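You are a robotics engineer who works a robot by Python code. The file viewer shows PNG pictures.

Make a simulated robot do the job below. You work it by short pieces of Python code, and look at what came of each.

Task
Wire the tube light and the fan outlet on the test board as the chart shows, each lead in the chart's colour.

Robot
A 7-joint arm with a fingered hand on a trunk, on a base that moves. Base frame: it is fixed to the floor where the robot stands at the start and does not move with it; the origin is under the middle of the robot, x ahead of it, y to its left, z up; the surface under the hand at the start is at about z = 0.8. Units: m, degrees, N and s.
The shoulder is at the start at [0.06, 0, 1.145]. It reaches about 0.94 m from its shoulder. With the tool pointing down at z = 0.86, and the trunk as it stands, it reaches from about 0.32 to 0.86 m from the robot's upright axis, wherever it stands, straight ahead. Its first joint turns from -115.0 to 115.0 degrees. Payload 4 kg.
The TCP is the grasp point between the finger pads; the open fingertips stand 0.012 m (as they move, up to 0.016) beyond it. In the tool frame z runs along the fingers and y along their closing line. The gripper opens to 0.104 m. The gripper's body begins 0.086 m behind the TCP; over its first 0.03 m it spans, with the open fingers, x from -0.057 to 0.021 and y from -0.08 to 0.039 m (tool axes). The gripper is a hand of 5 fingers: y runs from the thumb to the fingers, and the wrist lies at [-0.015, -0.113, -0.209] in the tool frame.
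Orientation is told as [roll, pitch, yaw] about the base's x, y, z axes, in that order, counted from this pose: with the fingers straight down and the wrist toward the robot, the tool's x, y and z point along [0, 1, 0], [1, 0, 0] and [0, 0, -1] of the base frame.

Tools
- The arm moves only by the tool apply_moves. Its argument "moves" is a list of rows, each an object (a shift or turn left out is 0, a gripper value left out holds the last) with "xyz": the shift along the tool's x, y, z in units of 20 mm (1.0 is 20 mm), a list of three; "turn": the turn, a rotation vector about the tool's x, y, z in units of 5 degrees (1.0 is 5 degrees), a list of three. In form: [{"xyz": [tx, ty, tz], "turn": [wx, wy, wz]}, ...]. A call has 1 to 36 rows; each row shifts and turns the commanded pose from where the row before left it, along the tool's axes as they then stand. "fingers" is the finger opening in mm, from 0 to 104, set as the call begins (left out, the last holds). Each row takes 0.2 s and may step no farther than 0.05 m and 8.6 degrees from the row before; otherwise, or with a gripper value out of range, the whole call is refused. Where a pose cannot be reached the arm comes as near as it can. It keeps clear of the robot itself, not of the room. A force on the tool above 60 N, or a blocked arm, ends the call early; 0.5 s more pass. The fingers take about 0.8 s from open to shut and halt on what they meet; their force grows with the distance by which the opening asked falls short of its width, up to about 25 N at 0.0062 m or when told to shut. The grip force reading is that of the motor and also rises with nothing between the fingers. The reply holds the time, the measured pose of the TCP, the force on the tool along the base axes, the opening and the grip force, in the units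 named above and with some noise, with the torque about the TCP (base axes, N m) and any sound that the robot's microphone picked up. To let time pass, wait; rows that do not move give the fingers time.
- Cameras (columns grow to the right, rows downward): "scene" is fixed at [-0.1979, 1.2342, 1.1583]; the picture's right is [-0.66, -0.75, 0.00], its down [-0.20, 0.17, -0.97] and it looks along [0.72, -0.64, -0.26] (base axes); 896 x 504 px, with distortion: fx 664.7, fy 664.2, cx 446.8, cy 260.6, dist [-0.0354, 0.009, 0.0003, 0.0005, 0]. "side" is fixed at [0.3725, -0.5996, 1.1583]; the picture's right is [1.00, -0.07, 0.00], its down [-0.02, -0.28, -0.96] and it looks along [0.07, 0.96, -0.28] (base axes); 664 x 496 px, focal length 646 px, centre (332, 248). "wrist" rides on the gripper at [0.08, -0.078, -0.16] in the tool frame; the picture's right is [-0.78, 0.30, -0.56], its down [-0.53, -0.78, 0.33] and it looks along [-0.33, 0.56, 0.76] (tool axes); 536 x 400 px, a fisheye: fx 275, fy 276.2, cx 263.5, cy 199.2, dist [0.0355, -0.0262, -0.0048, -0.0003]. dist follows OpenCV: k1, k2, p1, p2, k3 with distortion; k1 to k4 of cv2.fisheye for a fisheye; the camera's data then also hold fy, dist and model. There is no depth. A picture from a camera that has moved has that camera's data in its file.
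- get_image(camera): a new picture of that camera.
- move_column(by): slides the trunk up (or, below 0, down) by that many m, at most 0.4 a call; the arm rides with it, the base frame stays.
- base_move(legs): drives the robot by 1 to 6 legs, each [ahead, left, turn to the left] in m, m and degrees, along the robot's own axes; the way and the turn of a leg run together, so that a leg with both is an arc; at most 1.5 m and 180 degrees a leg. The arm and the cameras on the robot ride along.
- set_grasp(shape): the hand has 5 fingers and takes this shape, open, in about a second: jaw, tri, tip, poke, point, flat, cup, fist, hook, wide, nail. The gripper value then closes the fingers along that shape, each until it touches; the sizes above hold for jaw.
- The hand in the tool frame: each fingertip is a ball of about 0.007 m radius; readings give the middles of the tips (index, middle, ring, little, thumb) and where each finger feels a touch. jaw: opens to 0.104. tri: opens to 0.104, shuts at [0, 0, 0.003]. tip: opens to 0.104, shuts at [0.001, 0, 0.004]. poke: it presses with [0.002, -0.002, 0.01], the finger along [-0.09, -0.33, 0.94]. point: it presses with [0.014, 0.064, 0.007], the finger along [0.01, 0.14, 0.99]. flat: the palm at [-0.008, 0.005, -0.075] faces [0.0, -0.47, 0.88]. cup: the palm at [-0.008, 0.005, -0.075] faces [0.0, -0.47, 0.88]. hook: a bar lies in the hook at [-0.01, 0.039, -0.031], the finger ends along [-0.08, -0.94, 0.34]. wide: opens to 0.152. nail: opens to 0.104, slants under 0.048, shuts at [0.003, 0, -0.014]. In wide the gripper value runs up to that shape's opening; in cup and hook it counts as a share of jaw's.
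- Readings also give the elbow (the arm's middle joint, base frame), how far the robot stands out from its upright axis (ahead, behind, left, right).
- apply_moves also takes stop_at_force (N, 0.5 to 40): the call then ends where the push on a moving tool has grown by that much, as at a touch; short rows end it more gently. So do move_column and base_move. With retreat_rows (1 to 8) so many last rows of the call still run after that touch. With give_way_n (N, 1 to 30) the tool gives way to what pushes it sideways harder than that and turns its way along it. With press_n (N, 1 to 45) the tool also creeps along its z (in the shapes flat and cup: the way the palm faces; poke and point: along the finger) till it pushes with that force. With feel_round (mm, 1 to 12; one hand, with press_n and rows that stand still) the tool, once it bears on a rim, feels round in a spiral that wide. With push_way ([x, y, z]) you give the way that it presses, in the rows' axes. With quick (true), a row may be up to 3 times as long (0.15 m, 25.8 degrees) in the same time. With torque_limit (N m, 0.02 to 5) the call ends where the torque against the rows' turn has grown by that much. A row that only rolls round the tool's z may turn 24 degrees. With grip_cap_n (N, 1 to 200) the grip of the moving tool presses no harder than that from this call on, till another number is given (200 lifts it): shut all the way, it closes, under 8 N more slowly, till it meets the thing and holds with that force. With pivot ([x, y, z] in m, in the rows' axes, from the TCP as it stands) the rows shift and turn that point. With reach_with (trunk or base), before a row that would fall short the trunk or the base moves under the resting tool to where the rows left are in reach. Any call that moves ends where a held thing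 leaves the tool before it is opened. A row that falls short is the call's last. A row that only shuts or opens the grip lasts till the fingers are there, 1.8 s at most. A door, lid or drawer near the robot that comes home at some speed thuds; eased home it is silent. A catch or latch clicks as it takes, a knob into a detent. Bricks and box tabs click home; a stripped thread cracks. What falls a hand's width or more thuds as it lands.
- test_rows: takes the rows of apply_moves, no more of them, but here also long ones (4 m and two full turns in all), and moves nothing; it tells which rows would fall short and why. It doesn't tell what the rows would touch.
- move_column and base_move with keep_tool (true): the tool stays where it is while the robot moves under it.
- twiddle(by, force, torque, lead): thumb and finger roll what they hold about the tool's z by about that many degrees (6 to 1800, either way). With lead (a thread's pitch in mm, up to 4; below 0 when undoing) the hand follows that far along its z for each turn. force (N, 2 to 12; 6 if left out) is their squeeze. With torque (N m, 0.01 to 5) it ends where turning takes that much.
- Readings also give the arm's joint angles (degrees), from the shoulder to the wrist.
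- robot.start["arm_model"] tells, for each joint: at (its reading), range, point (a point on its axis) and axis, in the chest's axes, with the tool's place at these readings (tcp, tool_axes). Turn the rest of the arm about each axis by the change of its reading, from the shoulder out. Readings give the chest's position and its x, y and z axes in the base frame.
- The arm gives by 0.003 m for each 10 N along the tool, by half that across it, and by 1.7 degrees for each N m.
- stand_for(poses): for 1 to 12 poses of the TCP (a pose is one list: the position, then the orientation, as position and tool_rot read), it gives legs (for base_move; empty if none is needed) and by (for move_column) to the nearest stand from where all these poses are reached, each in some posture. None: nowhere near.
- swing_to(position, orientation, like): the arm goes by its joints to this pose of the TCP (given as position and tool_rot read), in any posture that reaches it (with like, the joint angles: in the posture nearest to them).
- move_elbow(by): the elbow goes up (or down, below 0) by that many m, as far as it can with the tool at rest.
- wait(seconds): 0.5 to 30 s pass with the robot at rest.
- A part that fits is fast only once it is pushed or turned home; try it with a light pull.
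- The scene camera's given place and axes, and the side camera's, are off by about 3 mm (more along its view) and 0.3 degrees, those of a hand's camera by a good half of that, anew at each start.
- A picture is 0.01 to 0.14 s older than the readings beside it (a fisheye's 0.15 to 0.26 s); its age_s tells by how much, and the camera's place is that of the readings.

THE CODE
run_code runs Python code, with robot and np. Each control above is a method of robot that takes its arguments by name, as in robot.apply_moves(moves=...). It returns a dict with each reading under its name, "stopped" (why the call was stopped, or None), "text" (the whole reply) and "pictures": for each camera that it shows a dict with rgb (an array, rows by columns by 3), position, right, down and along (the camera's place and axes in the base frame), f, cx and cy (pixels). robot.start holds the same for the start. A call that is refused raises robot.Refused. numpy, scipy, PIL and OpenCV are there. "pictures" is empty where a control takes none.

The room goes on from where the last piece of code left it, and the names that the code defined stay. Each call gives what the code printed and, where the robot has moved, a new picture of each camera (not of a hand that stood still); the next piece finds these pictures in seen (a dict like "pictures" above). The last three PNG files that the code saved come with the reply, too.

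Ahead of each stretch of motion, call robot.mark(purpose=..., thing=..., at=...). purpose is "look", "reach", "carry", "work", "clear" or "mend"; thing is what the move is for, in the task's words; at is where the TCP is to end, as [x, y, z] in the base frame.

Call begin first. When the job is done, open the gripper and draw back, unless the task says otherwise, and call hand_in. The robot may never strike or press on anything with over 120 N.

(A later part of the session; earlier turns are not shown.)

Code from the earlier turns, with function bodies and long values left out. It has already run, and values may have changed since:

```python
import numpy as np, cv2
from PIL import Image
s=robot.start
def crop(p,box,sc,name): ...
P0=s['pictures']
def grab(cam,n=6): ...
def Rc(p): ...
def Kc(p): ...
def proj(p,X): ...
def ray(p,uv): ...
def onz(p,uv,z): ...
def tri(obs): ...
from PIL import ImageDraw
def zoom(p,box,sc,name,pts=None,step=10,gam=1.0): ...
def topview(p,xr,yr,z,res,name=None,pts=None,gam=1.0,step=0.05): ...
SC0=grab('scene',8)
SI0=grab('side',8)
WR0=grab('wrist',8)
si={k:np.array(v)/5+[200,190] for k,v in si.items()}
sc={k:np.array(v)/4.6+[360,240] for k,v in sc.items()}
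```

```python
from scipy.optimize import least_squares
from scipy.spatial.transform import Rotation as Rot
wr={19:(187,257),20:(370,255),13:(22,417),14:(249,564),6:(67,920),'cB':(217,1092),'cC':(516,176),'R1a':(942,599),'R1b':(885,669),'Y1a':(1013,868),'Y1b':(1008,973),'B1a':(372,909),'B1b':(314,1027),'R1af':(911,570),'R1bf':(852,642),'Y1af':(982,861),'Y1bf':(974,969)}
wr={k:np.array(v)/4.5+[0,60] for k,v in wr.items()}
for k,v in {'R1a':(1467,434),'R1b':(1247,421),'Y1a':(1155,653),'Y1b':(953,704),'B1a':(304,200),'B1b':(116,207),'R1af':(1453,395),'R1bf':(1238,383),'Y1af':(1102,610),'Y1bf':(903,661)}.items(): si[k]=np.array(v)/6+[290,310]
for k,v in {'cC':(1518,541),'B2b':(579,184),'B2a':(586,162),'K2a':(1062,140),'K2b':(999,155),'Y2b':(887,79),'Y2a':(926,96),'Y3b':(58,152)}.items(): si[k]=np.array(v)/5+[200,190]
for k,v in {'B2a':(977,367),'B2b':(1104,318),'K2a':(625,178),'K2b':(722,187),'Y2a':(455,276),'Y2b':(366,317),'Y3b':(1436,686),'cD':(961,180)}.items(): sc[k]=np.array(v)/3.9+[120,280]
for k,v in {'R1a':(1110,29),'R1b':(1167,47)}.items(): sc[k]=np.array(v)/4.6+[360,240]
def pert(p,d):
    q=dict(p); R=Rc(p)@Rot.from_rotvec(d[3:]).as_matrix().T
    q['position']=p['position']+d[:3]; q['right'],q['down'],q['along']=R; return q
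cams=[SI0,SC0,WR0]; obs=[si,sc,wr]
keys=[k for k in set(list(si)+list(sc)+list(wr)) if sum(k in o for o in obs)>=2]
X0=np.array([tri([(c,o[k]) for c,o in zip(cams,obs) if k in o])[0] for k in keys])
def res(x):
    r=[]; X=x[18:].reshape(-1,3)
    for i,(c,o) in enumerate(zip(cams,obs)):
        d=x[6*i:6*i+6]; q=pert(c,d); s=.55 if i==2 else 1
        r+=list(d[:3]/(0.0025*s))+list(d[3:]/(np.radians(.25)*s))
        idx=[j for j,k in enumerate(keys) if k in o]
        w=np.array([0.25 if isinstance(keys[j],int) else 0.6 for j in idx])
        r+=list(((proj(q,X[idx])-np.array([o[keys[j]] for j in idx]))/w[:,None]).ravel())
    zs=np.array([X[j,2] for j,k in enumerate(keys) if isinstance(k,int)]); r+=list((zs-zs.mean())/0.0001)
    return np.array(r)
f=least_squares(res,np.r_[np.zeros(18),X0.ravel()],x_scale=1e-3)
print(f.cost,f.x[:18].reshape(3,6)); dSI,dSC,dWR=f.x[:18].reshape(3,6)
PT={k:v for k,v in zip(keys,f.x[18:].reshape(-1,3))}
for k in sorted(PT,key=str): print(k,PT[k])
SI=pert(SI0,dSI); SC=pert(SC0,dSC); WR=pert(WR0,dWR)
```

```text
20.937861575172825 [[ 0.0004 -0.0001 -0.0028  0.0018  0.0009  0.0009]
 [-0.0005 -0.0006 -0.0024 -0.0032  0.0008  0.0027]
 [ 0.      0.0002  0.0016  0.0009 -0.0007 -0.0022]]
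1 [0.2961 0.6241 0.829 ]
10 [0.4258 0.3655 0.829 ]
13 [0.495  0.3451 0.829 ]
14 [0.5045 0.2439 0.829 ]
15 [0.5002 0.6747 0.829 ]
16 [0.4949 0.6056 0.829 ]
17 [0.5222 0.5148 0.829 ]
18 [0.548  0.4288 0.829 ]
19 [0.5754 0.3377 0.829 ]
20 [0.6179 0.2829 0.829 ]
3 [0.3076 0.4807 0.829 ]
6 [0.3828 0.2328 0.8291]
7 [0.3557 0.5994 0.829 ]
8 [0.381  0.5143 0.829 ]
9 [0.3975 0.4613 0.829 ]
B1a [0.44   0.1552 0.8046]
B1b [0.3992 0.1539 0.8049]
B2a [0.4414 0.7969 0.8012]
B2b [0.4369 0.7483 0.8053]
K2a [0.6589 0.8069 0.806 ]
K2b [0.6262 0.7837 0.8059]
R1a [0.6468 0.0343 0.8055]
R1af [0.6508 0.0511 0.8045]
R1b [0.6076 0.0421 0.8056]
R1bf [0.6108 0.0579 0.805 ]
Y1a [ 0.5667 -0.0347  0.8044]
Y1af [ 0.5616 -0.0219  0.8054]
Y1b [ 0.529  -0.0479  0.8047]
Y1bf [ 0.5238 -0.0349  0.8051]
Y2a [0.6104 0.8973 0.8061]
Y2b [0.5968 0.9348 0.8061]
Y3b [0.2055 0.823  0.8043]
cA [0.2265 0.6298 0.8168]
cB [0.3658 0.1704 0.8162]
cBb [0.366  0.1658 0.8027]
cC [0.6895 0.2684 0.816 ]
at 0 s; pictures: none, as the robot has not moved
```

```python
S={k:v.copy() for k,v in PT.items() if isinstance(k,int)}
for k in (2,4,11): S[k]=onz(SC,sc[k],0.829)[0]
for k in (5,12): S[k]=onz(SI,si[k],0.829)[0]
cD=onz(SC,sc['cD'],0.816)[0]; print('cD',cD)
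ctr=(PT['cA']+PT['cB']+PT['cC']+cD)/4
ev=PT['cA']-PT['cB']+cD-PT['cC']; ev[2]=0; ev/=np.linalg.norm(ev); eu=np.array([ev[1],-ev[0],0])
print(ctr,np.degrees(np.arctan2(eu[1],eu[0])))
def uv_(X): return np.array([(X-ctr)@eu,(X-ctr)@ev])
for k in sorted(S): print(k,S[k],uv_(S[k]))
for c in (PT['cA'],PT['cB'],PT['cC'],cD): print(uv_(c))
pairs=[(1,9),(2,7),(3,4),(8,12),(11,15),(10,13),(16,17),(18,19),(5,14),(6,20)]
for a,b in pairs: print(a,b,np.linalg.norm(S[a]-S[b]).round(3))
def plen(p,pts,o,s,z=0.802):
    X=onz(p,np.array(pts)/s+o,z); return np.linalg.norm(np.diff(X,axis=0),axis=1).sum().round(3)
print('R1',plen(WR,[(860,522),(770,450),(650,328),(610,297),(565,302),(538,340),(560,392),(660,485),(795,595)],[0,60],4.5))
print('Y1',plen(WR,[(912,849),(800,825),(680,793),(610,790),(572,830),(590,892),(680,933),(904,960)],[0,60],4.5))
print('B1',plen(WR,[(484,980),(660,1072),(770,1115),(797,1170),(780,1220),(730,1235),(600,1190),(430,1093)],[0,60],4.5))
o=[120,280]
print('K1',plen(SC,[(678,70),(800,91),(960,100),(1035,108),(1057,124),(1030,142),(950,141),(760,122),(636,98)],o,3.9))
print('K2',plen(SC,[(571,217),(480,295),(370,375),(310,433),(330,453),(380,454),(440,440),(500,392),(600,300),(673,226)],o,3.9))
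print('Y2',plen(SC,[(362,252),(270,237),(170,210),(120,212),(68,241),(100,260),(170,280),(270,292)],o,3.9))
print('R2',plen(SC,[(703,386),(790,330),(860,272),(930,244),(985,248),(1005,267),(970,308),(900,360),(815,406)],o,3.9))
print('R3',plen(SC,[(953,504),(1090,475),(1230,437),(1350,419),(1420,428),(1442,455),(1410,480),(1200,518),(1005,561)],o,3.9))
print('Y3',plen(SC,[(1260,632),(1200,520),(1185,465),(1215,432),(1270,415),(1330,450),(1396,599)],o,3.9))
print('B2',plen(SC,[(1058,373),(1130,381),(1210,376),(1280,397),(1325,465),(1320,496),(1270,472),(1200,410),(1153,359)],o,3.9))
pl={'K1a':((592,64),(620,66),(678,70)),'K1b':((545,92),(574,95),(636,98)),'K2a':((625,178),(608,188),(571,217)),'K2b':((722,187),(706,198),(673,226)),
'Y2a':((455,276),(420,268),(362,252)),'Y2b':((366,317),(332,309),(270,292)),'R2a':((625,444),(655,421),(703,386)),'R2b':((739,467),(768,443),(815,406)),
'R3a':((814,541),(872,528),(953,504)),'R3b':((862,605),(922,589),(1005,561)),'B2a':((977,367),(1003,368),(1058,373)),'B2b':((1104,318),(1120,333),(1153,359)),
'Y3a':((1296,725),(1283,690),(1260,632)),'Y3b':((1436,686),(1420,654),(1396,599))}
PL={k:onz(SC,np.array(v)/3.9+o,0.8058) for k,v in pl.items()}
for k,v in {'R1a':((942,599),(911,570),(860,522)),'R1b':((885,669),(852,642),(795,595)),'Y1a':((1013,868),(982,861),(912,849)),'Y1b':((1008,973),(974,969),(904,960)),'B1a':((372,909),(413,936),(484,980)),'B1b':((314,1027),(355,1053),(430,1093))}.items():
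    PL[k]=onz(WR,np.array(v)/4.5+[0,60],0.8055)
for k,v in PL.items():
    d=v[0]-v[2]; print(k,'body mid',(v[1]+v[2])/2,'dir',np.degrees(np.arctan2(d[1],d[0])).round(0),'pin',np.linalg.norm(v[0]-v[1]).round(4),'body',np.linalg.norm(v[2]-v[1]).round(4))
zoom(SI,(410,385,490,435),16,'a.png')
zoom(SC,(320,395,400,445),16,'b.png',gam=.7)
zoom(SI,(265,275,395,320),11,'c.png',gam=.7)
```

```text
cD [0.5518 0.726  0.816 ]
[0.4584 0.4486 0.8162] 16.81003399675009
1 [0.2961 0.6241 0.829 ] [-0.1046  0.2149]
2 [0.2772 0.5819 0.829 ] [-0.1349  0.18  ]
3 [0.3076 0.4807 0.829 ] [-0.1351  0.0743]
4 [0.3335 0.398  0.829 ] [-0.1342 -0.0124]
5 [0.3668 0.2879 0.829 ] [-0.1341 -0.1274]
6 [0.3828 0.2328 0.8291] [-0.1347 -0.1847]
7 [0.3557 0.5994 0.829 ] [-0.0547  0.174 ]
8 [0.381  0.5143 0.829 ] [-0.0551  0.0852]
9 [0.3975 0.4613 0.829 ] [-0.0546  0.0297]
10 [0.4258 0.3655 0.829 ] [-0.0552 -0.0701]
11 [0.4271 0.609  0.829 ] [0.0164 0.1625]
12 [0.4684 0.4664 0.829 ] [0.0147 0.0141]
13 [0.495  0.3451 0.829 ] [ 0.0051 -0.1097]
14 [0.5045 0.2439 0.829 ] [-0.0151 -0.2094]
15 [0.5002 0.6747 0.829 ] [0.1054 0.2042]
16 [0.4949 0.6056 0.829 ] [0.0803 0.1397]
17 [0.5222 0.5148 0.829 ] [0.0802 0.0449]
18 [0.548  0.4288 0.829 ] [ 0.08   -0.0449]
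19 [0.5754 0.3377 0.829 ] [ 0.0799 -0.1401]
20 [0.6179 0.2829 0.829 ] [ 0.1048 -0.2048]
[-0.1696  0.2405]
[-0.1691 -0.2395]
[ 0.1691 -0.2394]
[0.1696 0.2385]
1 9 0.192
2 7 0.08
3 4 0.087
8 12 0.1
11 15 0.098
10 13 0.072
16 17 0.095
18 19 0.095
5 14 0.144
6 20 0.24
R1 0.313
Y1 0.264
B1 0.264
K1 0.395
K2 0.41
Y2 0.246
R2 0.297
R3 0.313
Y3 0.26
B2 0.253
K1a body mid [0.7744 0.7348 0.8058] dir 37.0 pin 0.0131 body 0.0268
K1b body mid [0.7522 0.7671 0.8058] dir 38.0 pin 0.0137 body 0.0271
K2a body mid [0.645  0.8287 0.8058] dir -55.0 pin 0.0114 body 0.0304
K2b body mid [0.6121 0.8053 0.8058] dir -55.0 pin 0.0121 body 0.0288
Y2a body mid [0.6394 0.908  0.8058] dir -160.0 pin 0.016 body 0.029
Y2b body mid [0.6249 0.9459 0.8058] dir -158.0 pin 0.0151 body 0.0297
R2a body mid [0.4706 0.8877 0.8058] dir 119.0 pin 0.0164 body 0.0265
R2b body mid [0.4354 0.869  0.8058] dir 118.0 pin 0.0166 body 0.0271
R3a body mid [0.3629 0.8736 0.8058] dir 80.0 pin 0.0167 body 0.0253
R3b body mid [0.3261 0.8818 0.8058] dir 83.0 pin 0.017 body 0.0256
B2a body mid [0.4192 0.7916 0.8058] dir 39.0 pin 0.0084 body 0.0181
B2b body mid [0.4119 0.7545 0.8058] dir -13.0 pin 0.0135 body 0.0233
Y3a body mid [0.2394 0.8478 0.8058] dir 150.0 pin 0.0159 body 0.0282
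Y3b body mid [0.2288 0.8101 0.8058] dir 149.0 pin 0.0154 body 0.0279
R1a body mid [0.6525 0.0645 0.8055] dir -101.0 pin 0.0164 body 0.027
R1b body mid [0.6119 0.0715 0.8055] dir -98.0 pin 0.0158 body 0.0272
Y1a body mid [ 0.5573 -0.0089  0.8055] dir -71.0 pin 0.0128 body 0.0278
Y1b body mid [ 0.5196 -0.0222  0.8055] dir -70.0 pin 0.0136 body 0.027
B1a body mid [0.4404 0.1266 0.8055] dir 89.0 pin 0.0154 body 0.0261
B1b body mid [0.3999 0.126  0.8055] dir 92.0 pin 0.0149 body 0.0261
at 0 s; pictures: a.png, b.png, c.png
```

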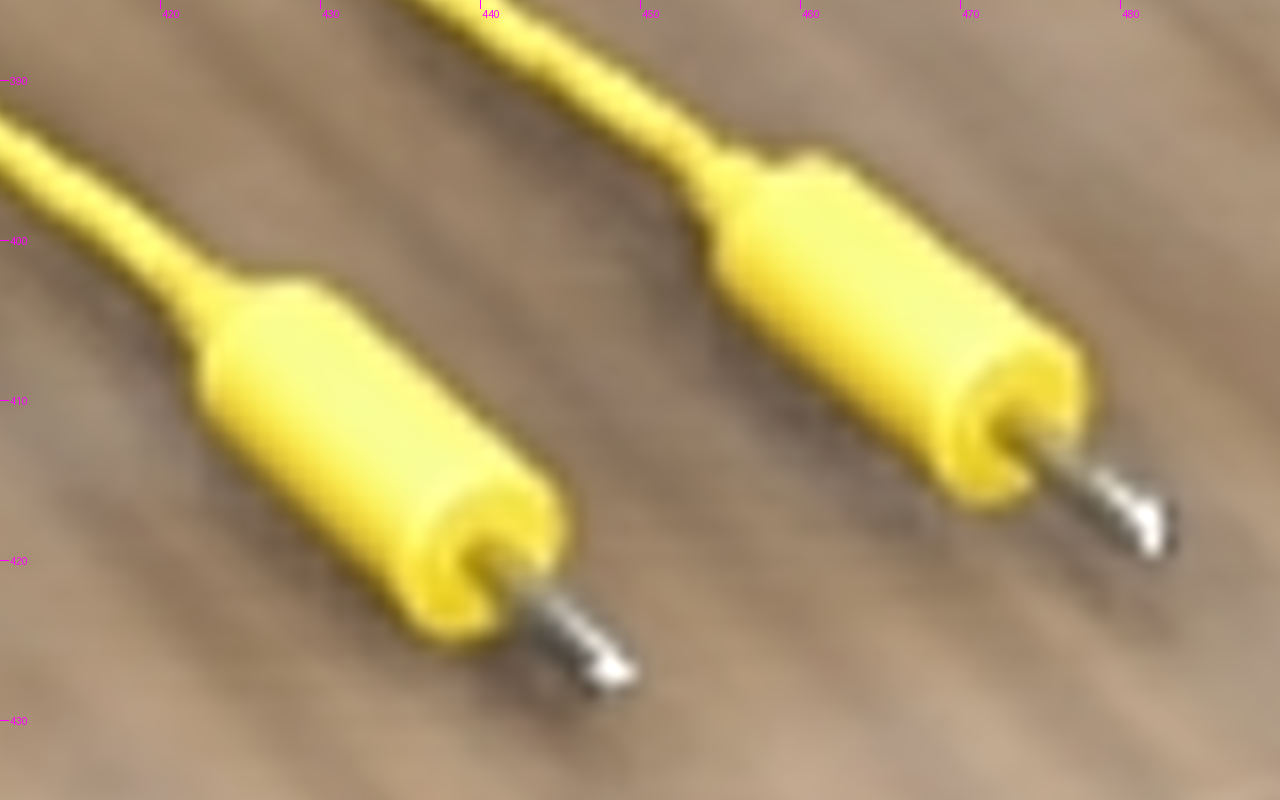

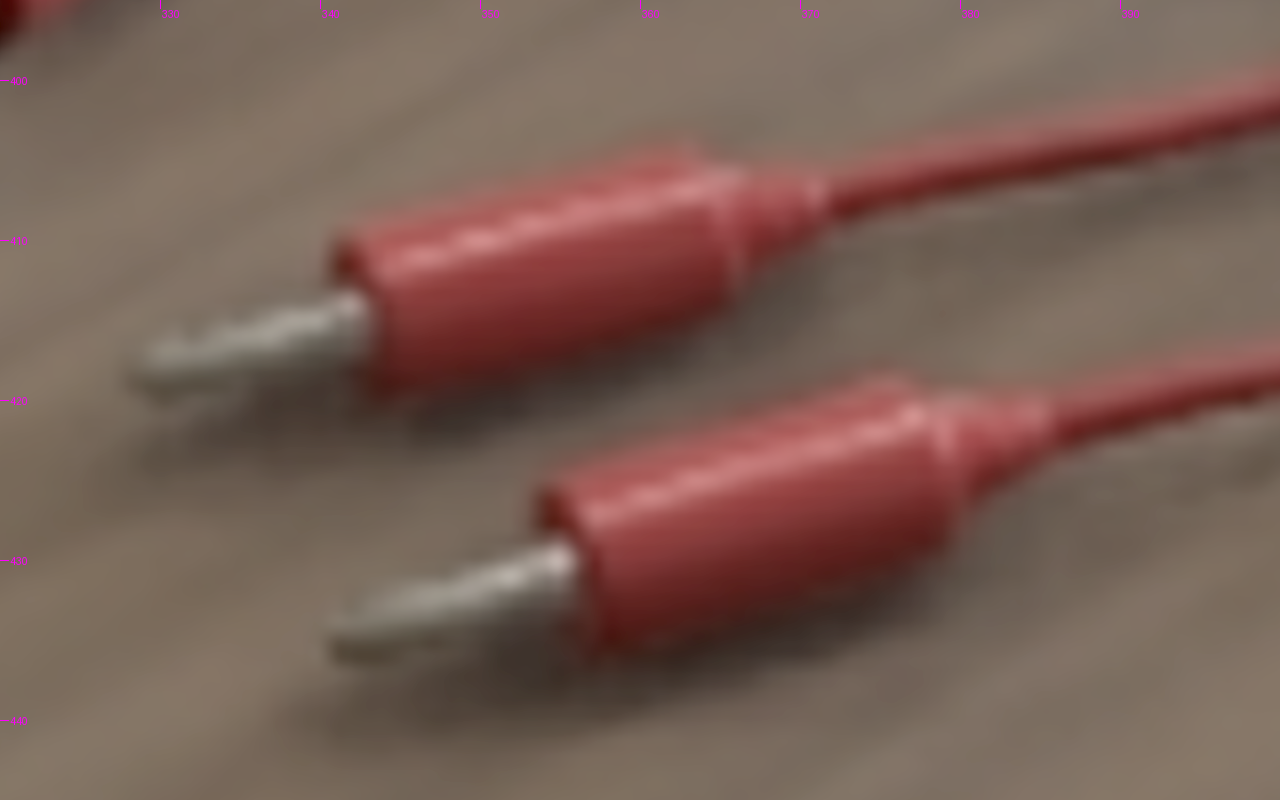

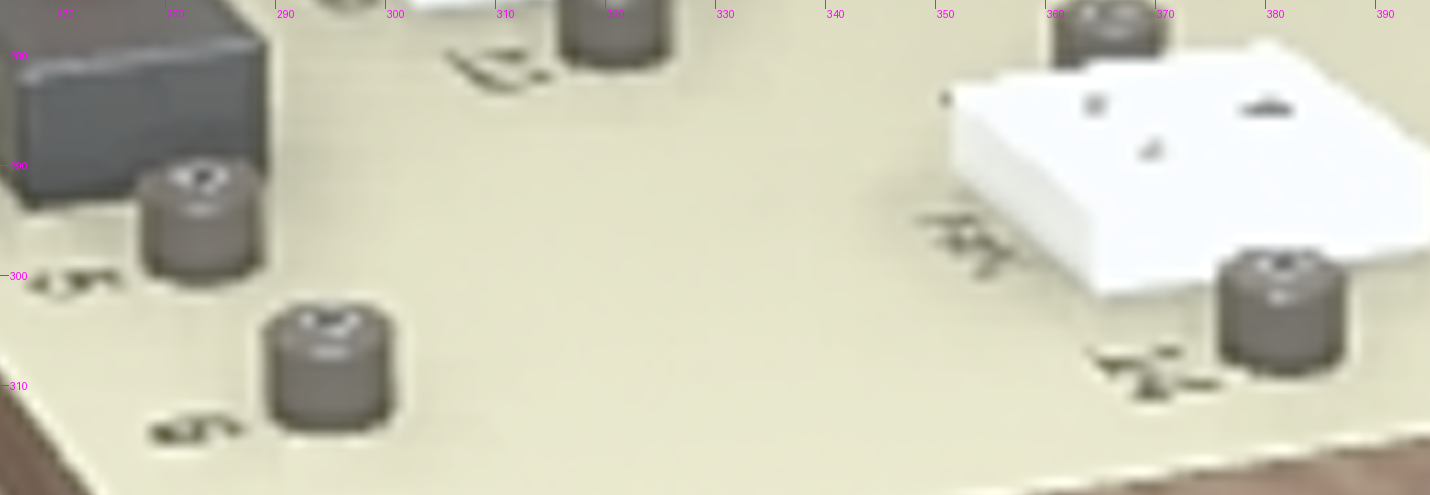

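```python
def W(u,v,z=0.829): 
    X=ctr+u*eu+v*ev; X[2]=z; return X
BA=np.degrees(np.arctan2(eu[1],eu[0]))
robot.mark(purpose='reach',thing='yellow lead',at=[0.52,-0.022,0.807])
r=robot.set_grasp(shape='tip'); print(r['text'])
a=grab('side',4); b=grab('scene',4)
zoom(a,(270,0,500,200),6,'a.png',gam=.8); zoom(b,(630,0,810,160),7,'b.png',gam=.7)
```

```text
t: 0.9
position: [0.4793, 0.0349, 1.0528]
tool_rot: [-0.1, 0.0, 0.0]
wrist_force: [-0.2, 0.2, 0.0]
wrist_torque: [-0.02, -0.04, 0.01]
finger_gap: 0.103
grasp_force: 0.1
shape: tip
fingertips: [[0.0013, 0.058, 0.0038], [-0.0095, -0.0033, -0.0418], [-0.0254, -0.0079, -0.0497], [-0.037, -0.0088, -0.055], [0.0006, -0.0594, 0.0025]]
joint angles: [-24.5, 7.3, -22.2, 124.2, 3.2, 12.1, 0.5]
elbow: [0.1024, 0.0171, 1.4929]
trunk travel left (down, up): [-0.725, 0.265]
robot x, y, heading: [-0.0011, -0.0001, -0.1]
stands out: [0.546, 0.276, 0.276, 0.276]
chest position: [0.0004, 0.0019, 1.1461]
chest axes: [[1.0, 0.0, -0.0008], [0.0, 1.0, -0.0008], [0.0008, 0.0008, 1.0]]
at 1 s; pictures: scene, wrist, side, a.png, b.png
```

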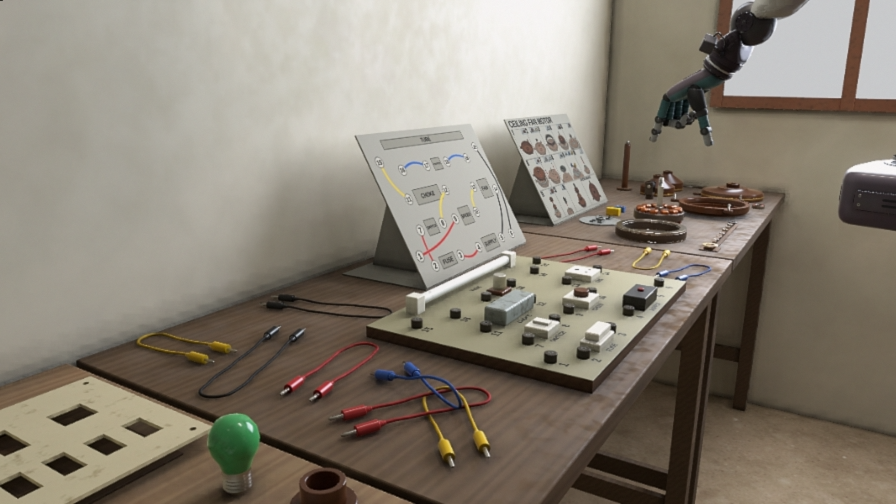

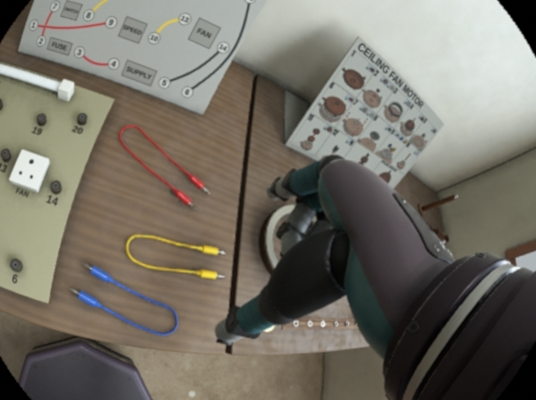

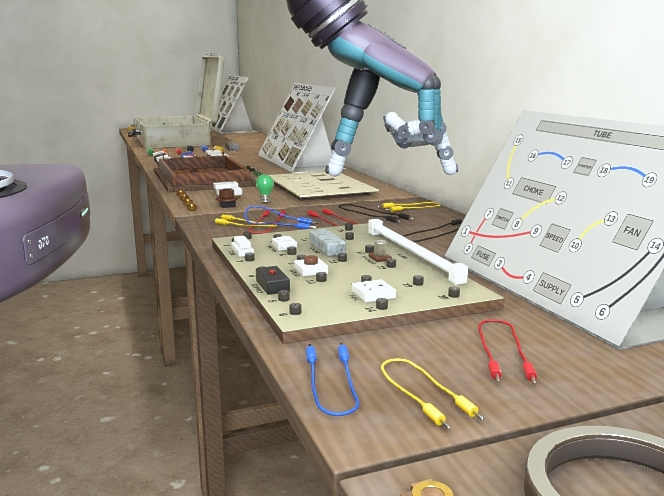

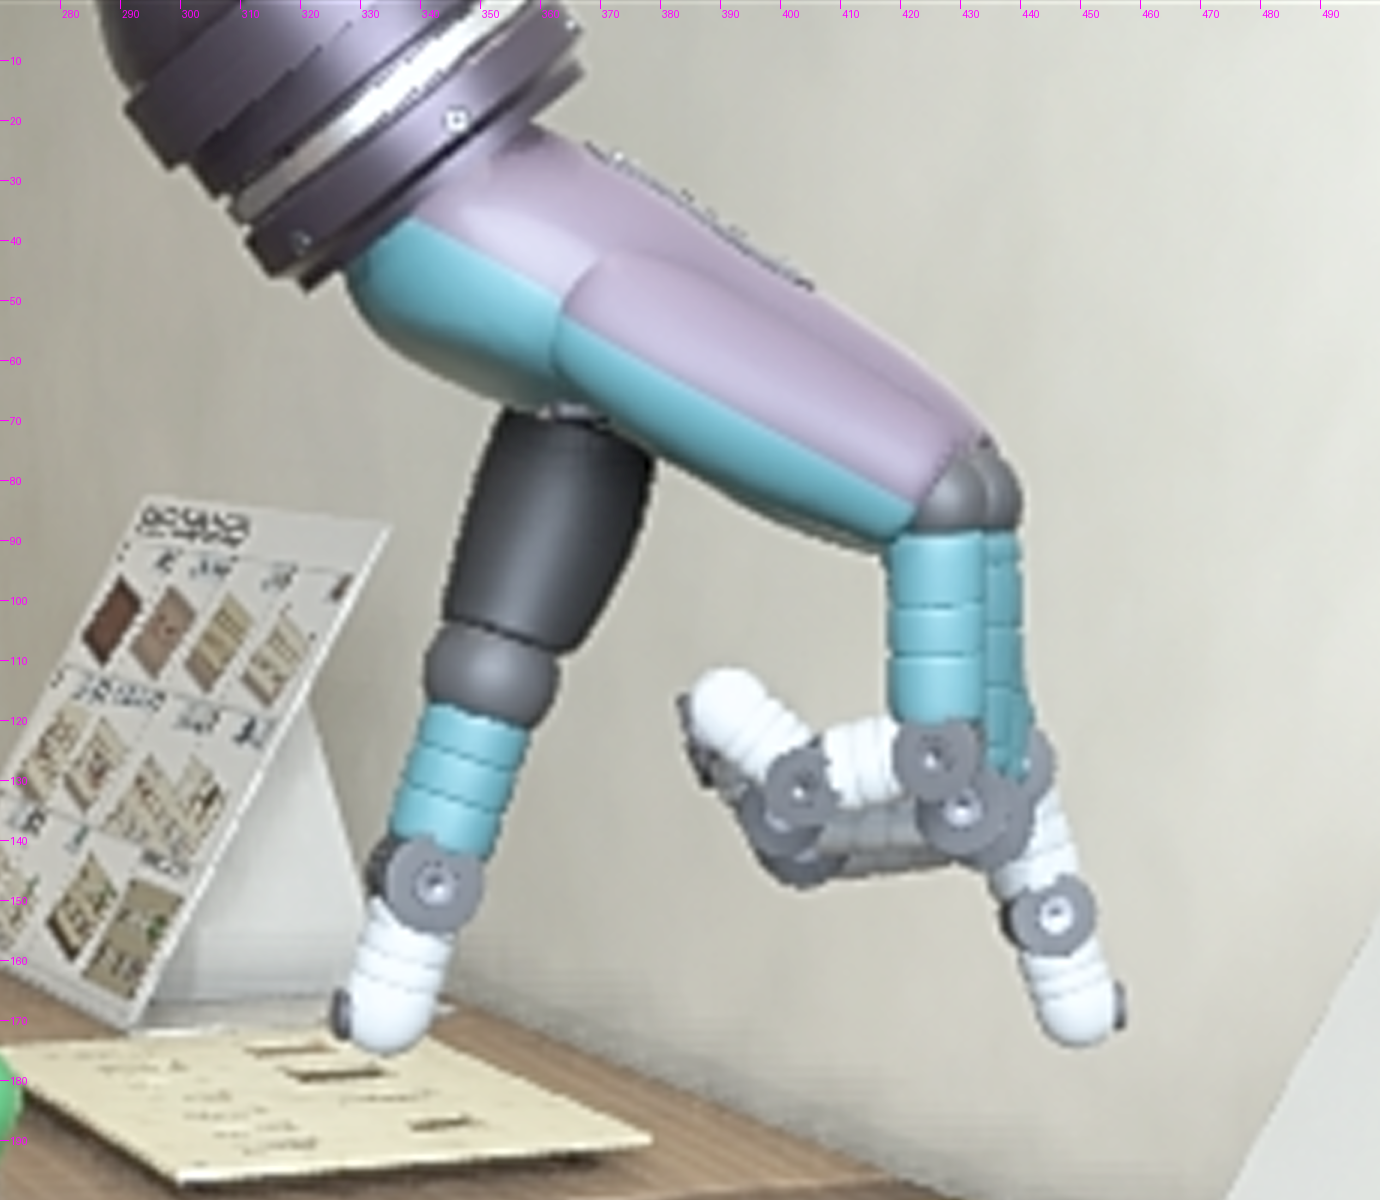

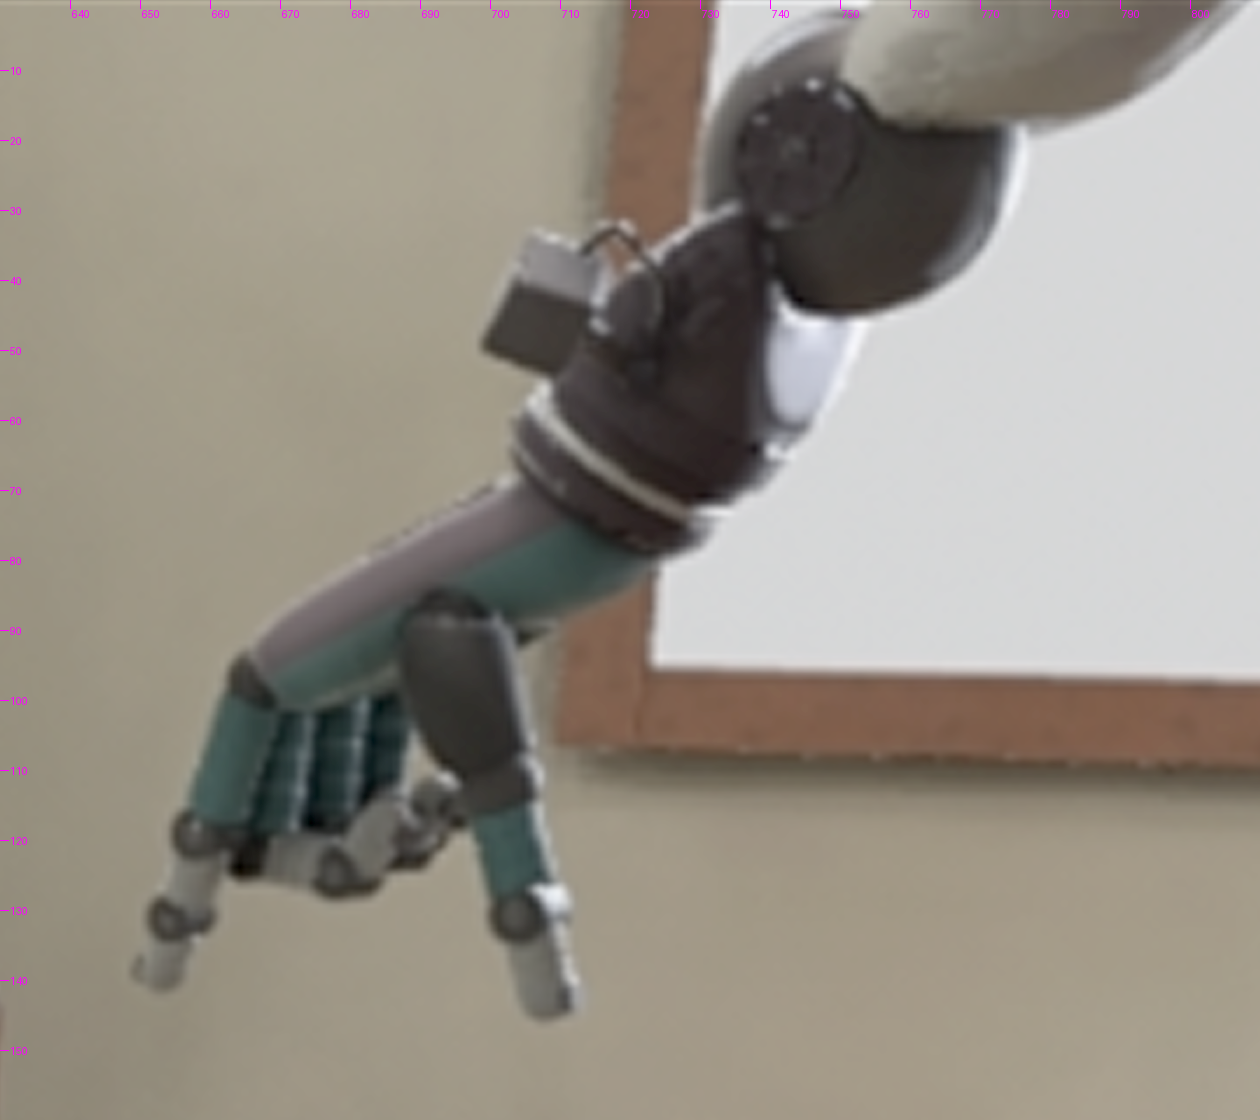

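```python
R0=np.array([[0,1,0],[1,0,0],[0,0,-1.]]).T
def RR(rpy): return Rot.from_euler('xyz',rpy,degrees=True).as_matrix()@R0
def rpy(R): return Rot.from_matrix(R@R0.T).as_euler('xyz',degrees=True)
last=r
def pose(r=None):
    r=r or last; return np.array(r['position'],float),RR(r['tool_rot'])
p,R=pose()
aa=pert(a,dSI)
def onplane(c,uv,P,n):
    d=ray(c,uv)[0]; return c['position']+d*((P-c['position'])@n)/(d@n)
for nm,(u,v),x in [('litPIP',(934,758),-.053),('litDIP',(800,793),-.048),('ringPIP',(962,810),-.036),('ringDIP',(780,820),-.034),('litMCP',(945,495),-.05),('idxDIP',(1054,914),-.005),('idxtip',(1080,1003),0.001),('thtip',(385,1010),0.001),('thIP',(435,885),-.007),('thMCP',(490,675),0.0)]:
    X=onplane(aa,(270+u/6,v/6),p+R@[x,0,0],R[:,0]); print(nm,R.T@(X-p))
AM=robot.start['arm_model']; q0=np.array(AM['at']); QR=np.array(AM['range']); AP=np.array(AM['point']); AX=np.array(AM['axis']); AX/=np.linalg.norm(AX,axis=1)[:,None]
T0=np.array(AM['tcp']); TR0=np.array(AM['tool_axes']).T
def fk(q):
    Rm=np.eye(3); t=np.zeros(3); pts=[]; axs=[]
    for i in range(7):
        pts.append(Rm@AP[i]+t); axs.append(Rm@AX[i])
        Ri=Rot.from_rotvec(AX[i]*np.radians(q[i]-q0[i])).as_matrix()
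        t=Rm@(AP[i]-Ri@AP[i])+t; Rm=Rm@Ri
    return Rm@T0+t,Rm@TR0,np.array(pts),np.array(axs)
def ik(P,Rt,q,base=None,it=60):
    if base is None: C=np.array(last['chest position']); CA=np.array(last['chest axes']).T
    else: C=np.array([base[0],base[1],base[3]]); CA=Rot.from_euler('z',base[2],degrees=True).as_matrix()
    P=CA.T@(P-C); Rt=CA.T@Rt; q=np.array(q,float)
    for _ in range(it):
        x,Rm,pts,axs=fk(q); e=np.r_[P-x,0.3*Rot.from_matrix(Rt@Rm.T).as_rotvec()]
        if np.linalg.norm(e)<2e-4: break
        J=np.r_[np.cross(axs,x-pts).T,0.3*axs.T]
        dq=np.degrees(J.T@np.linalg.solve(J@J.T+1e-4*np.eye(6),e)); dq*=min(1,10/np.abs(dq).max())
        q=np.clip(q+dq,QR[:,0],QR[:,1])
    return q,np.linalg.norm(e),(CA@pts.T).T+C
def path(wps,start=None,vs=0.04,vr=7.5,ease=True,blend=0.0):
    """wps: list of (pos,rpy). smooth spline through them in (pos, rpy) space -> list of poses"""
    from scipy.interpolate import PchipInterpolator
    p,R=start or pose(); e0=rpy(R)
    K=[np.r_[p,e0]]+[np.r_[w[0],w[1]] for w in wps]; K=np.array(K,float)
    K[0,5]+=360*np.round((K[1,5]-K[0,5])/360)
    def dist(a,b): return max(np.linalg.norm(a[:3]-b[:3])/vs,np.linalg.norm(a[3:]-b[3:])/vr,1e-6)
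    t=np.r_[0,np.cumsum([dist(K[i],K[i+1]) for i in range(len(K)-1)])]
    f=PchipInterpolator(t,K); tt=np.linspace(0,t[-1],400); D=f(tt)
    s=np.r_[0,np.cumsum([dist(D[i],D[i+1]) for i in range(399)])]
    n=max(1,int(np.ceil(s[-1]+(1.6 if ease else 0))))
    w=np.ones(n)
    if ease and n>=4: w[0]=.5; w[-1]=.3; w[-2]=.7
    c=np.cumsum(w)/w.sum()*s[-1]
    return [(k[:3],RR(k[3:])) for k in f(np.interp(c,s,tt))]
def torows(poses,start=None):
    p,R=start or pose(); rows=[]
    for P,Q in poses:
        rows.append({'xyz':[float(x) for x in R.T@(P-p)/0.02],'turn':[float(x) for x in np.degrees(Rot.from_matrix(R.T@Q).as_rotvec())/5]}); p,R=P,Q
    return rows
def brief(r):
    print('t',r['t'],'stop',r['stopped'],'pos',r['position'],'rot',r['tool_rot'],'F',r['wrist_force'],'T',r['wrist_torque'],'gap',r['finger_gap'],'gf',r['grasp_force'],'q',r['joint angles'])
    for l in r['text'].split('\n'):
        if not any(l.startswith(k) for k in ('t:','position','tool_rot','wrist_','finger_gap','grasp_force','shape','fingertips','joint angles','elbow','trunk travel','robot x','stands out','chest')): print('   ',l)
def sim(poses,q=None,base=None,show=True):
    q=np.array(last['joint angles']) if q is None else q; worst=0; mm=1e9
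    for P,Q in poses:
        q,e,pts=ik(P,Q,q,base); worst=max(worst,e); mm=min(mm,np.min(np.r_[q-QR[:,0],QR[:,1]-q]))
    if show: print('sim q',q.round(0),'err %.4f margin %.0f'%(worst,mm),'elbow',pts[3].round(2),'wrist',pts[5].round(2))
    return q
def go(wps,vs=0.04,vr=7.5,ease=True,**kw):
    global last
    rows=torows(path(wps,vs=vs,vr=vr,ease=ease))
    while rows:
        last=robot.apply_moves(moves=rows[:36],**kw); rows=rows[36:]
        if last['stopped']: break
    brief(last); return last
G=np.array([0.001,0,0.0035])
def tcp_for(g,e,Gt=None): return np.array(g)-RR(e)@(G if Gt is None else Gt)
g=(PL['B1a'][1]+PL['B1a'][2])/2
ps=path([(tcp_for(g+[0,0,.05],[42,0,-1]),[42,0,-1])]); q=sim(ps); print(len(ps))
ps2=path([(S[19]+[0,0,.05],[-48,0,17])],start=ps[-1]); q=sim(ps2,q)
print(robot.test_rows(moves=torows(ps+ps2))['text'])
```

```text
litPIP [-0.053   0.021  -0.0429]
litDIP [-0.048   0.0018 -0.0373]
ringPIP [-0.036   0.0295 -0.0331]
ringDIP [-0.034   0.0013 -0.0316]
litMCP [-0.05    0.0218 -0.0811]
idxDIP [-0.005   0.0526 -0.0124]
idxtip [0.001  0.0593 0.0034]
thtip [ 0.001  -0.0576  0.003 ]
thIP [-0.007  -0.0501 -0.0186]
thMCP [ 0.     -0.0406 -0.0514]
sim q [ 63.  85.  55. 129.   3. -25. -40.] err 0.0001 margin 20 elbow [ 0.22 -0.31  1.18] wrist [ 0.32 -0.03  1.  ]
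8
sim q [ -35.   72.   29.   67.   83.  -75. -113.] err 0.0001 margin 23 elbow [0.33 0.19 1.25] wrist [0.42 0.44 1.03]
every row is in reach
fingertips at the last pose, as now bent (base frame): [[0.631, 0.352, 0.877], [0.563, 0.359, 0.915], [0.561, 0.354, 0.932], [0.561, 0.35, 0.945], [0.519, 0.318, 0.878]]
at 1 s; pictures: scene, wrist, side
```

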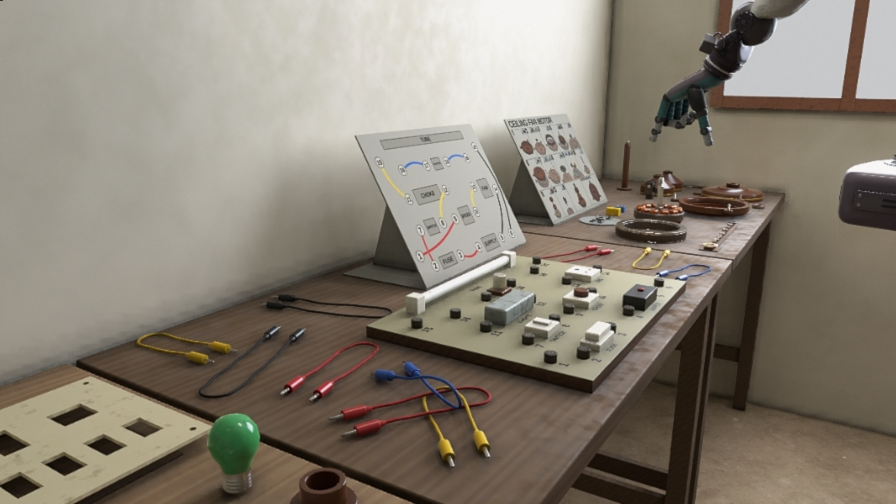

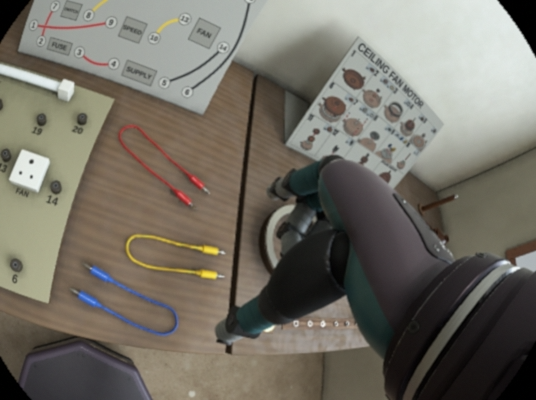

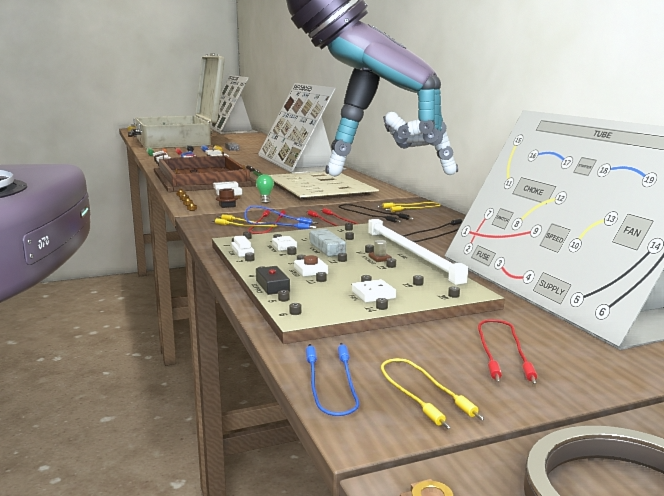

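```python
def sp(x,y): return np.array([x,y])/5+[200,190]
def height(c,b,t,z=0.816):
    B=onz(c,b,z)[0]; zs=np.linspace(z,z+.3,1201); e=np.linalg.norm(proj(c,np.c_[np.full(1201,B[0]),np.full(1201,B[1]),zs])-t,axis=1); return uv_(B).round(3),zs[e.argmin()].round(4)
for nm,b,t,tops in [('supply',(338,520),(331,455),[(447,443),(384,378),(279,387)]),('choke',(640,331),(636,268),[(726,258),(633,191),(547,199)]),('fuse',(190,332),(190,300),[(268,292)]),('speed',(515,430),(513,390),[(638,375),(469,350)]),('fan',(827,560),(825,515),[(978,495),(905,445),(757,462)]),('holder',(1283,472),(1285,405),[(1338,398),(1242,368)]),('switch',(398,302),(397,268),[(482,258),(360,235)])]:
    h=height(SI,sp(*b),sp(*t)); print(nm,h,[uv_(onz(SI,sp(*x),h[1])[0]).round(3) for x in tops])
def sq(x,y): return np.array([x,y])/4.6+[360,240]
for nm,s1,s2 in [('starter',(900,258),(640,158)),('knob',(552,336),(1016,226)),('fusetop',(210,247),(1093,395)),('lamp',(360,401),(1291,223))]:
    X,_=tri([(SI,sp(*s1)),(SC,sq(*s2))]); print(nm,uv_(X),X[2])
X,_=tri([(SI,np.array([430+418/4.5,95+68/4.5])),(SC,np.array([340+84/5.5,110+139/5.5]))]); print('chart top left',uv_(X),X[2])
print('chart bottom',uv_(onz(SI,[430+850/4.5,95+1132/4.5],.8)[0]),uv_(onz(SC,[340+478/5.5,110+985/5.5],.8)[0]),'foot back',uv_(onz(SC,[340+14/5.5,110+903/5.5],.8)[0]))
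print('table front',uv_(onz(SI,[334,475],.8)[0]),uv_(onz(SC,[725,263],.8)[0]),uv_(onz(SC,[520,487],.8)[0]),'back',uv_(onz(SC,[78,361],.8)[0]),uv_(onz(SC,[240,315],.8)[0]))
X,_=tri([(SI,np.array([265,183])),(SC,np.array([233,437]))]); print('bulb',uv_(X),X[2])
print('holder',uv_(onz(SC,[322,478],.84)[0]),'ring',uv_(onz(SI,[527,465],.815)[0]))
for k,v in PL.items(): print(k,uv_((v[1]+v[2])/2).round(3))
bb=pert(b,dSC); zoom(bb,(680,10,760,80),14,'a.png',pts=proj(bb,[p+R@[.08,-.078,-.16],p+R@[-.015,-.113,-.209]]),gam=.6)
```

```text
supply (array([-0.15 , -0.097]), np.float64(0.8368)) [array([-0.116, -0.1  ]), array([-0.116, -0.032]), array([-0.15 , -0.029])]
choke (array([0.002, 0.049]), np.float64(0.8392)) [array([0.035, 0.051]), array([0.038, 0.151]), array([0.003, 0.152])]
fuse (array([-0.148,  0.106]), np.float64(0.8278)) [array([-0.119,  0.106])]
speed (array([-0.074, -0.038]), np.float64(0.8298)) [array([-0.032, -0.038]), array([-0.075,  0.008])]
fan (array([-0.027, -0.18 ]), np.float64(0.8298)) [array([ 0.021, -0.181]), array([ 0.02 , -0.133]), array([-0.028, -0.131])]
holder (array([ 0.136, -0.163]), np.float64(0.838)) [array([ 0.155, -0.162]), array([ 0.143, -0.125])]
switch (array([-0.068,  0.115]), np.float64(0.829)) [array([-0.035,  0.116]), array([-0.068,  0.163])]
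starter [ 0.08   -0.0008] 0.8485220812403771
knob [-0.055  -0.0203] 0.8407256418994554
fusetop [-0.1344  0.1258] 0.8412409528096143
lamp [-0.135  -0.0698] 0.8426586098002259
chart top left [0.3663 0.0115] 1.0639196180194774
chart bottom [ 0.2291 -0.4037] [0.2219 0.0017] foot back [0.4104 0.0092]
table front [-0.2071 -0.5196] [-0.1972 -0.4737] [-0.1804  0.4563] back [0.4372 0.5139] [0.3961 0.2737]
bulb [0.0369 0.5934] 0.8502890866614619
holder [-0.0612  0.5865] ring [-0.0528 -0.5864]
K1a [0.385 0.183]
K1b [0.373 0.22 ]
K2a [0.289 0.31 ]
K2b [0.25  0.297]
Y2a [0.306 0.387]
Y2b [0.303 0.428]
R2a [0.139 0.417]
R2b [0.099 0.409]
R3a [0.031 0.434]
R3b [-0.001  0.453]
B2a [0.062 0.34 ]
B2b [0.044 0.306]
Y3a [-0.094  0.445]
Y3b [-0.115  0.412]
R1a [ 0.075 -0.424]
R1b [ 0.038 -0.405]
Y1a [-0.038 -0.467]
Y1b [-0.078 -0.468]
B1a [-0.11  -0.303]
B1b [-0.149 -0.292]
Traceback (most recent call last):
  File "code8", line 16, in <module>
    bb=pert(b,dSC); zoom(bb,(680,10,760,80),14,'a.png',pts=proj(bb,[p+R@[.08,-.078,-.16],p+R@[-.015,-.113,-.209]]),gam=.6)
  File "code4", line 11, in pert
    q=dict(p); R=Rc(p)@Rot.from_rotvec(d[3:]).as_matrix().T
TypeError: cannot convert dictionary update sequence element #0 to a sequence
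at 1 s; pictures: none, as the robot has not moved
```

```python
BOX={'table':(-.2,.44,-1.5,1.5,.8),'board':(-.17,.17,-.24,.24,.816),'supply':(-.153,-.115,-.105,-.03,.841),'choke':(-.003,.038,.04,.145,.841),'fuse':(-.15,-.119,.1,.155,.842),'speed':(-.077,-.032,-.043,.005,.831),'knob':(-.066,-.044,-.031,-.009,.841),'fan':(-.03,.021,-.185,-.13,.831),'tube':(.125,.158,-.185,.185,.842),'switch':(-.072,-.035,.11,.15,.834),'starter':(.068,.092,-.012,.012,.85),'wall':(.425,1,-2,2,2),'bulb':(.015,.06,.57,.615,.87),'holder':(-.085,-.04,.56,.62,.845),'ring':(-.11,.04,-.75,-.585,.82)}
for i in range(6): BOX['chart%d'%i]=(.222+.024*i,.42,-.405,.012,.8+.044*(i+1))
plugged={}
def boxes(skip=None):
    B=dict(BOX)
    for k,v in S.items():
        if k==skip: continue
        u,w=uv_(v); B['s%d'%k]=(u-.008,u+.008,w-.008,w+.008,.875 if k in plugged else .829)
    return B
HAND={'litPIP':(-.046,.021,-.044,.008),'litDIP':(-.042,.002,-.039,.007),'littip':(-.037,-.009,-.055,.007),'ringPIP':(-.029,.03,-.034,.008),'ringDIP':(-.027,.001,-.032,.007),'midPIP':(-.011,.032,-.028,.008),'midDIP':(-.01,.005,-.026,.007),'litMCP':(-.048,.022,-.081,.01),'palm':(-.04,-.02,-.105,.016),'idxPIP':(.005,.033,-.033,.009),'idxDIP':(.003,.024,-.012,.008),'idxMCP':(.012,.03,-.077,.011),'thIP':(0,-.027,-.018,.009),'thMCP':(.005,-.035,-.05,.012),'thCMC':(.01,-.03,-.085,.014),'flange':(-.015,-.062,-.142,.04),'cam':(.083,-.083,-.167,.02),'wrist':(-.015,-.113,-.209,.05)}
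HP=np.array(list(HAND.values())); HN=list(HAND)
def clear(P,Q,skip=None,n=3,tips=False):
    H=HP; N=HN
    if tips: H=np.r_[HP,[[.001,.02,.0035,.007],[.001,-.02,.0035,.007]]]; N=HN+['itip','ttip']
    X=P+H[:,:3]@Q.T; U=np.c_[(X-ctr)@eu,(X-ctr)@ev,X[:,2]]; out=[]
    for k,(u0,u1,v0,v1,z) in boxes(skip).items():
        d=np.linalg.norm(np.c_[np.maximum(0,np.maximum(u0-U[:,0],U[:,0]-u1)),np.maximum(0,np.maximum(v0-U[:,1],U[:,1]-v1)),np.maximum(0,U[:,2]-z)],axis=1)-H[:,3]
        out.append((round(float(d.min()),4),N[d.argmin()],k))
    return sorted(out)[:n]
def scan(k,beta,al=range(-120,121,20)):
    for a_ in al:
        e=[beta,0,a_+BA]; P=tcp_for(S[k]+[0,0,.015],e); print(k,beta,'ab',a_,clear(P,RR(e),k,2))
scan(19,-53,range(-40,101,20))
gB=(PL['B1a'][1]+PL['B1a'][2])/2; eB=[37,0,-1]
print(clear(tcp_for(gB+[0,0,.002],eB),RR(eB)))
robot.mark(purpose='reach',thing='blue lead, first plug',at=list(tcp_for(gB+[0,0,.002],eB)))
go([(tcp_for(gB+[0,0,.035],eB),eB)],fingers=24); print(last['fingertips'])
```

```text
19 -53 ab -40 [(0.0118, 'idxPIP', 'tube'), (0.0277, 'idxDIP', 'board')]
19 -53 ab -20 [(0.0121, 'idxPIP', 'tube'), (0.0277, 'idxDIP', 'board')]
19 -53 ab 0 [(0.0151, 'idxPIP', 'tube'), (0.0201, 'cam', 'choke')]
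19 -53 ab 20 [(0.0209, 'idxDIP', 'tube'), (0.0228, 'cam', 'knob')]
19 -53 ab 40 [(0.0219, 'cam', 'supply'), (0.0277, 'idxDIP', 'board')]
19 -53 ab 60 [(0.0226, 'cam', 'supply'), (0.0277, 'idxDIP', 'board')]
19 -53 ab 80 [(0.0277, 'idxDIP', 'board'), (0.0308, 'thMCP', 'fan')]
19 -53 ab 100 [(0.0277, 'idxDIP', 'board'), (0.0332, 'idxPIP', 'fan')]
[(0.0086, 'litDIP', 'table'), (0.0594, 'thIP', 'board'), (0.1062, 'thIP', 's6')]
t 3.5 stop None pos [0.4392, 0.1244, 0.8416] rot [37.1, 0.0, -0.9] F [-0.6, 0.7, -0.5] T [-0.01, -0.02, -0.01] gap 0.0213 gf 0.1 q [55.6, 79.0, 50.6, 129.2, -1.6, -29.7, -30.9]
    joints allow a turn about the tool's z of: [360.0, -60.0]
[[0.0002, 0.018, 0.0043], [-0.0097, -0.0037, -0.048], [-0.0252, -0.0065, -0.0554], [-0.0363, -0.0076, -0.0617], [0.0005, -0.0195, 0.0027]]
at 4 s; pictures: scene, wrist, side
```

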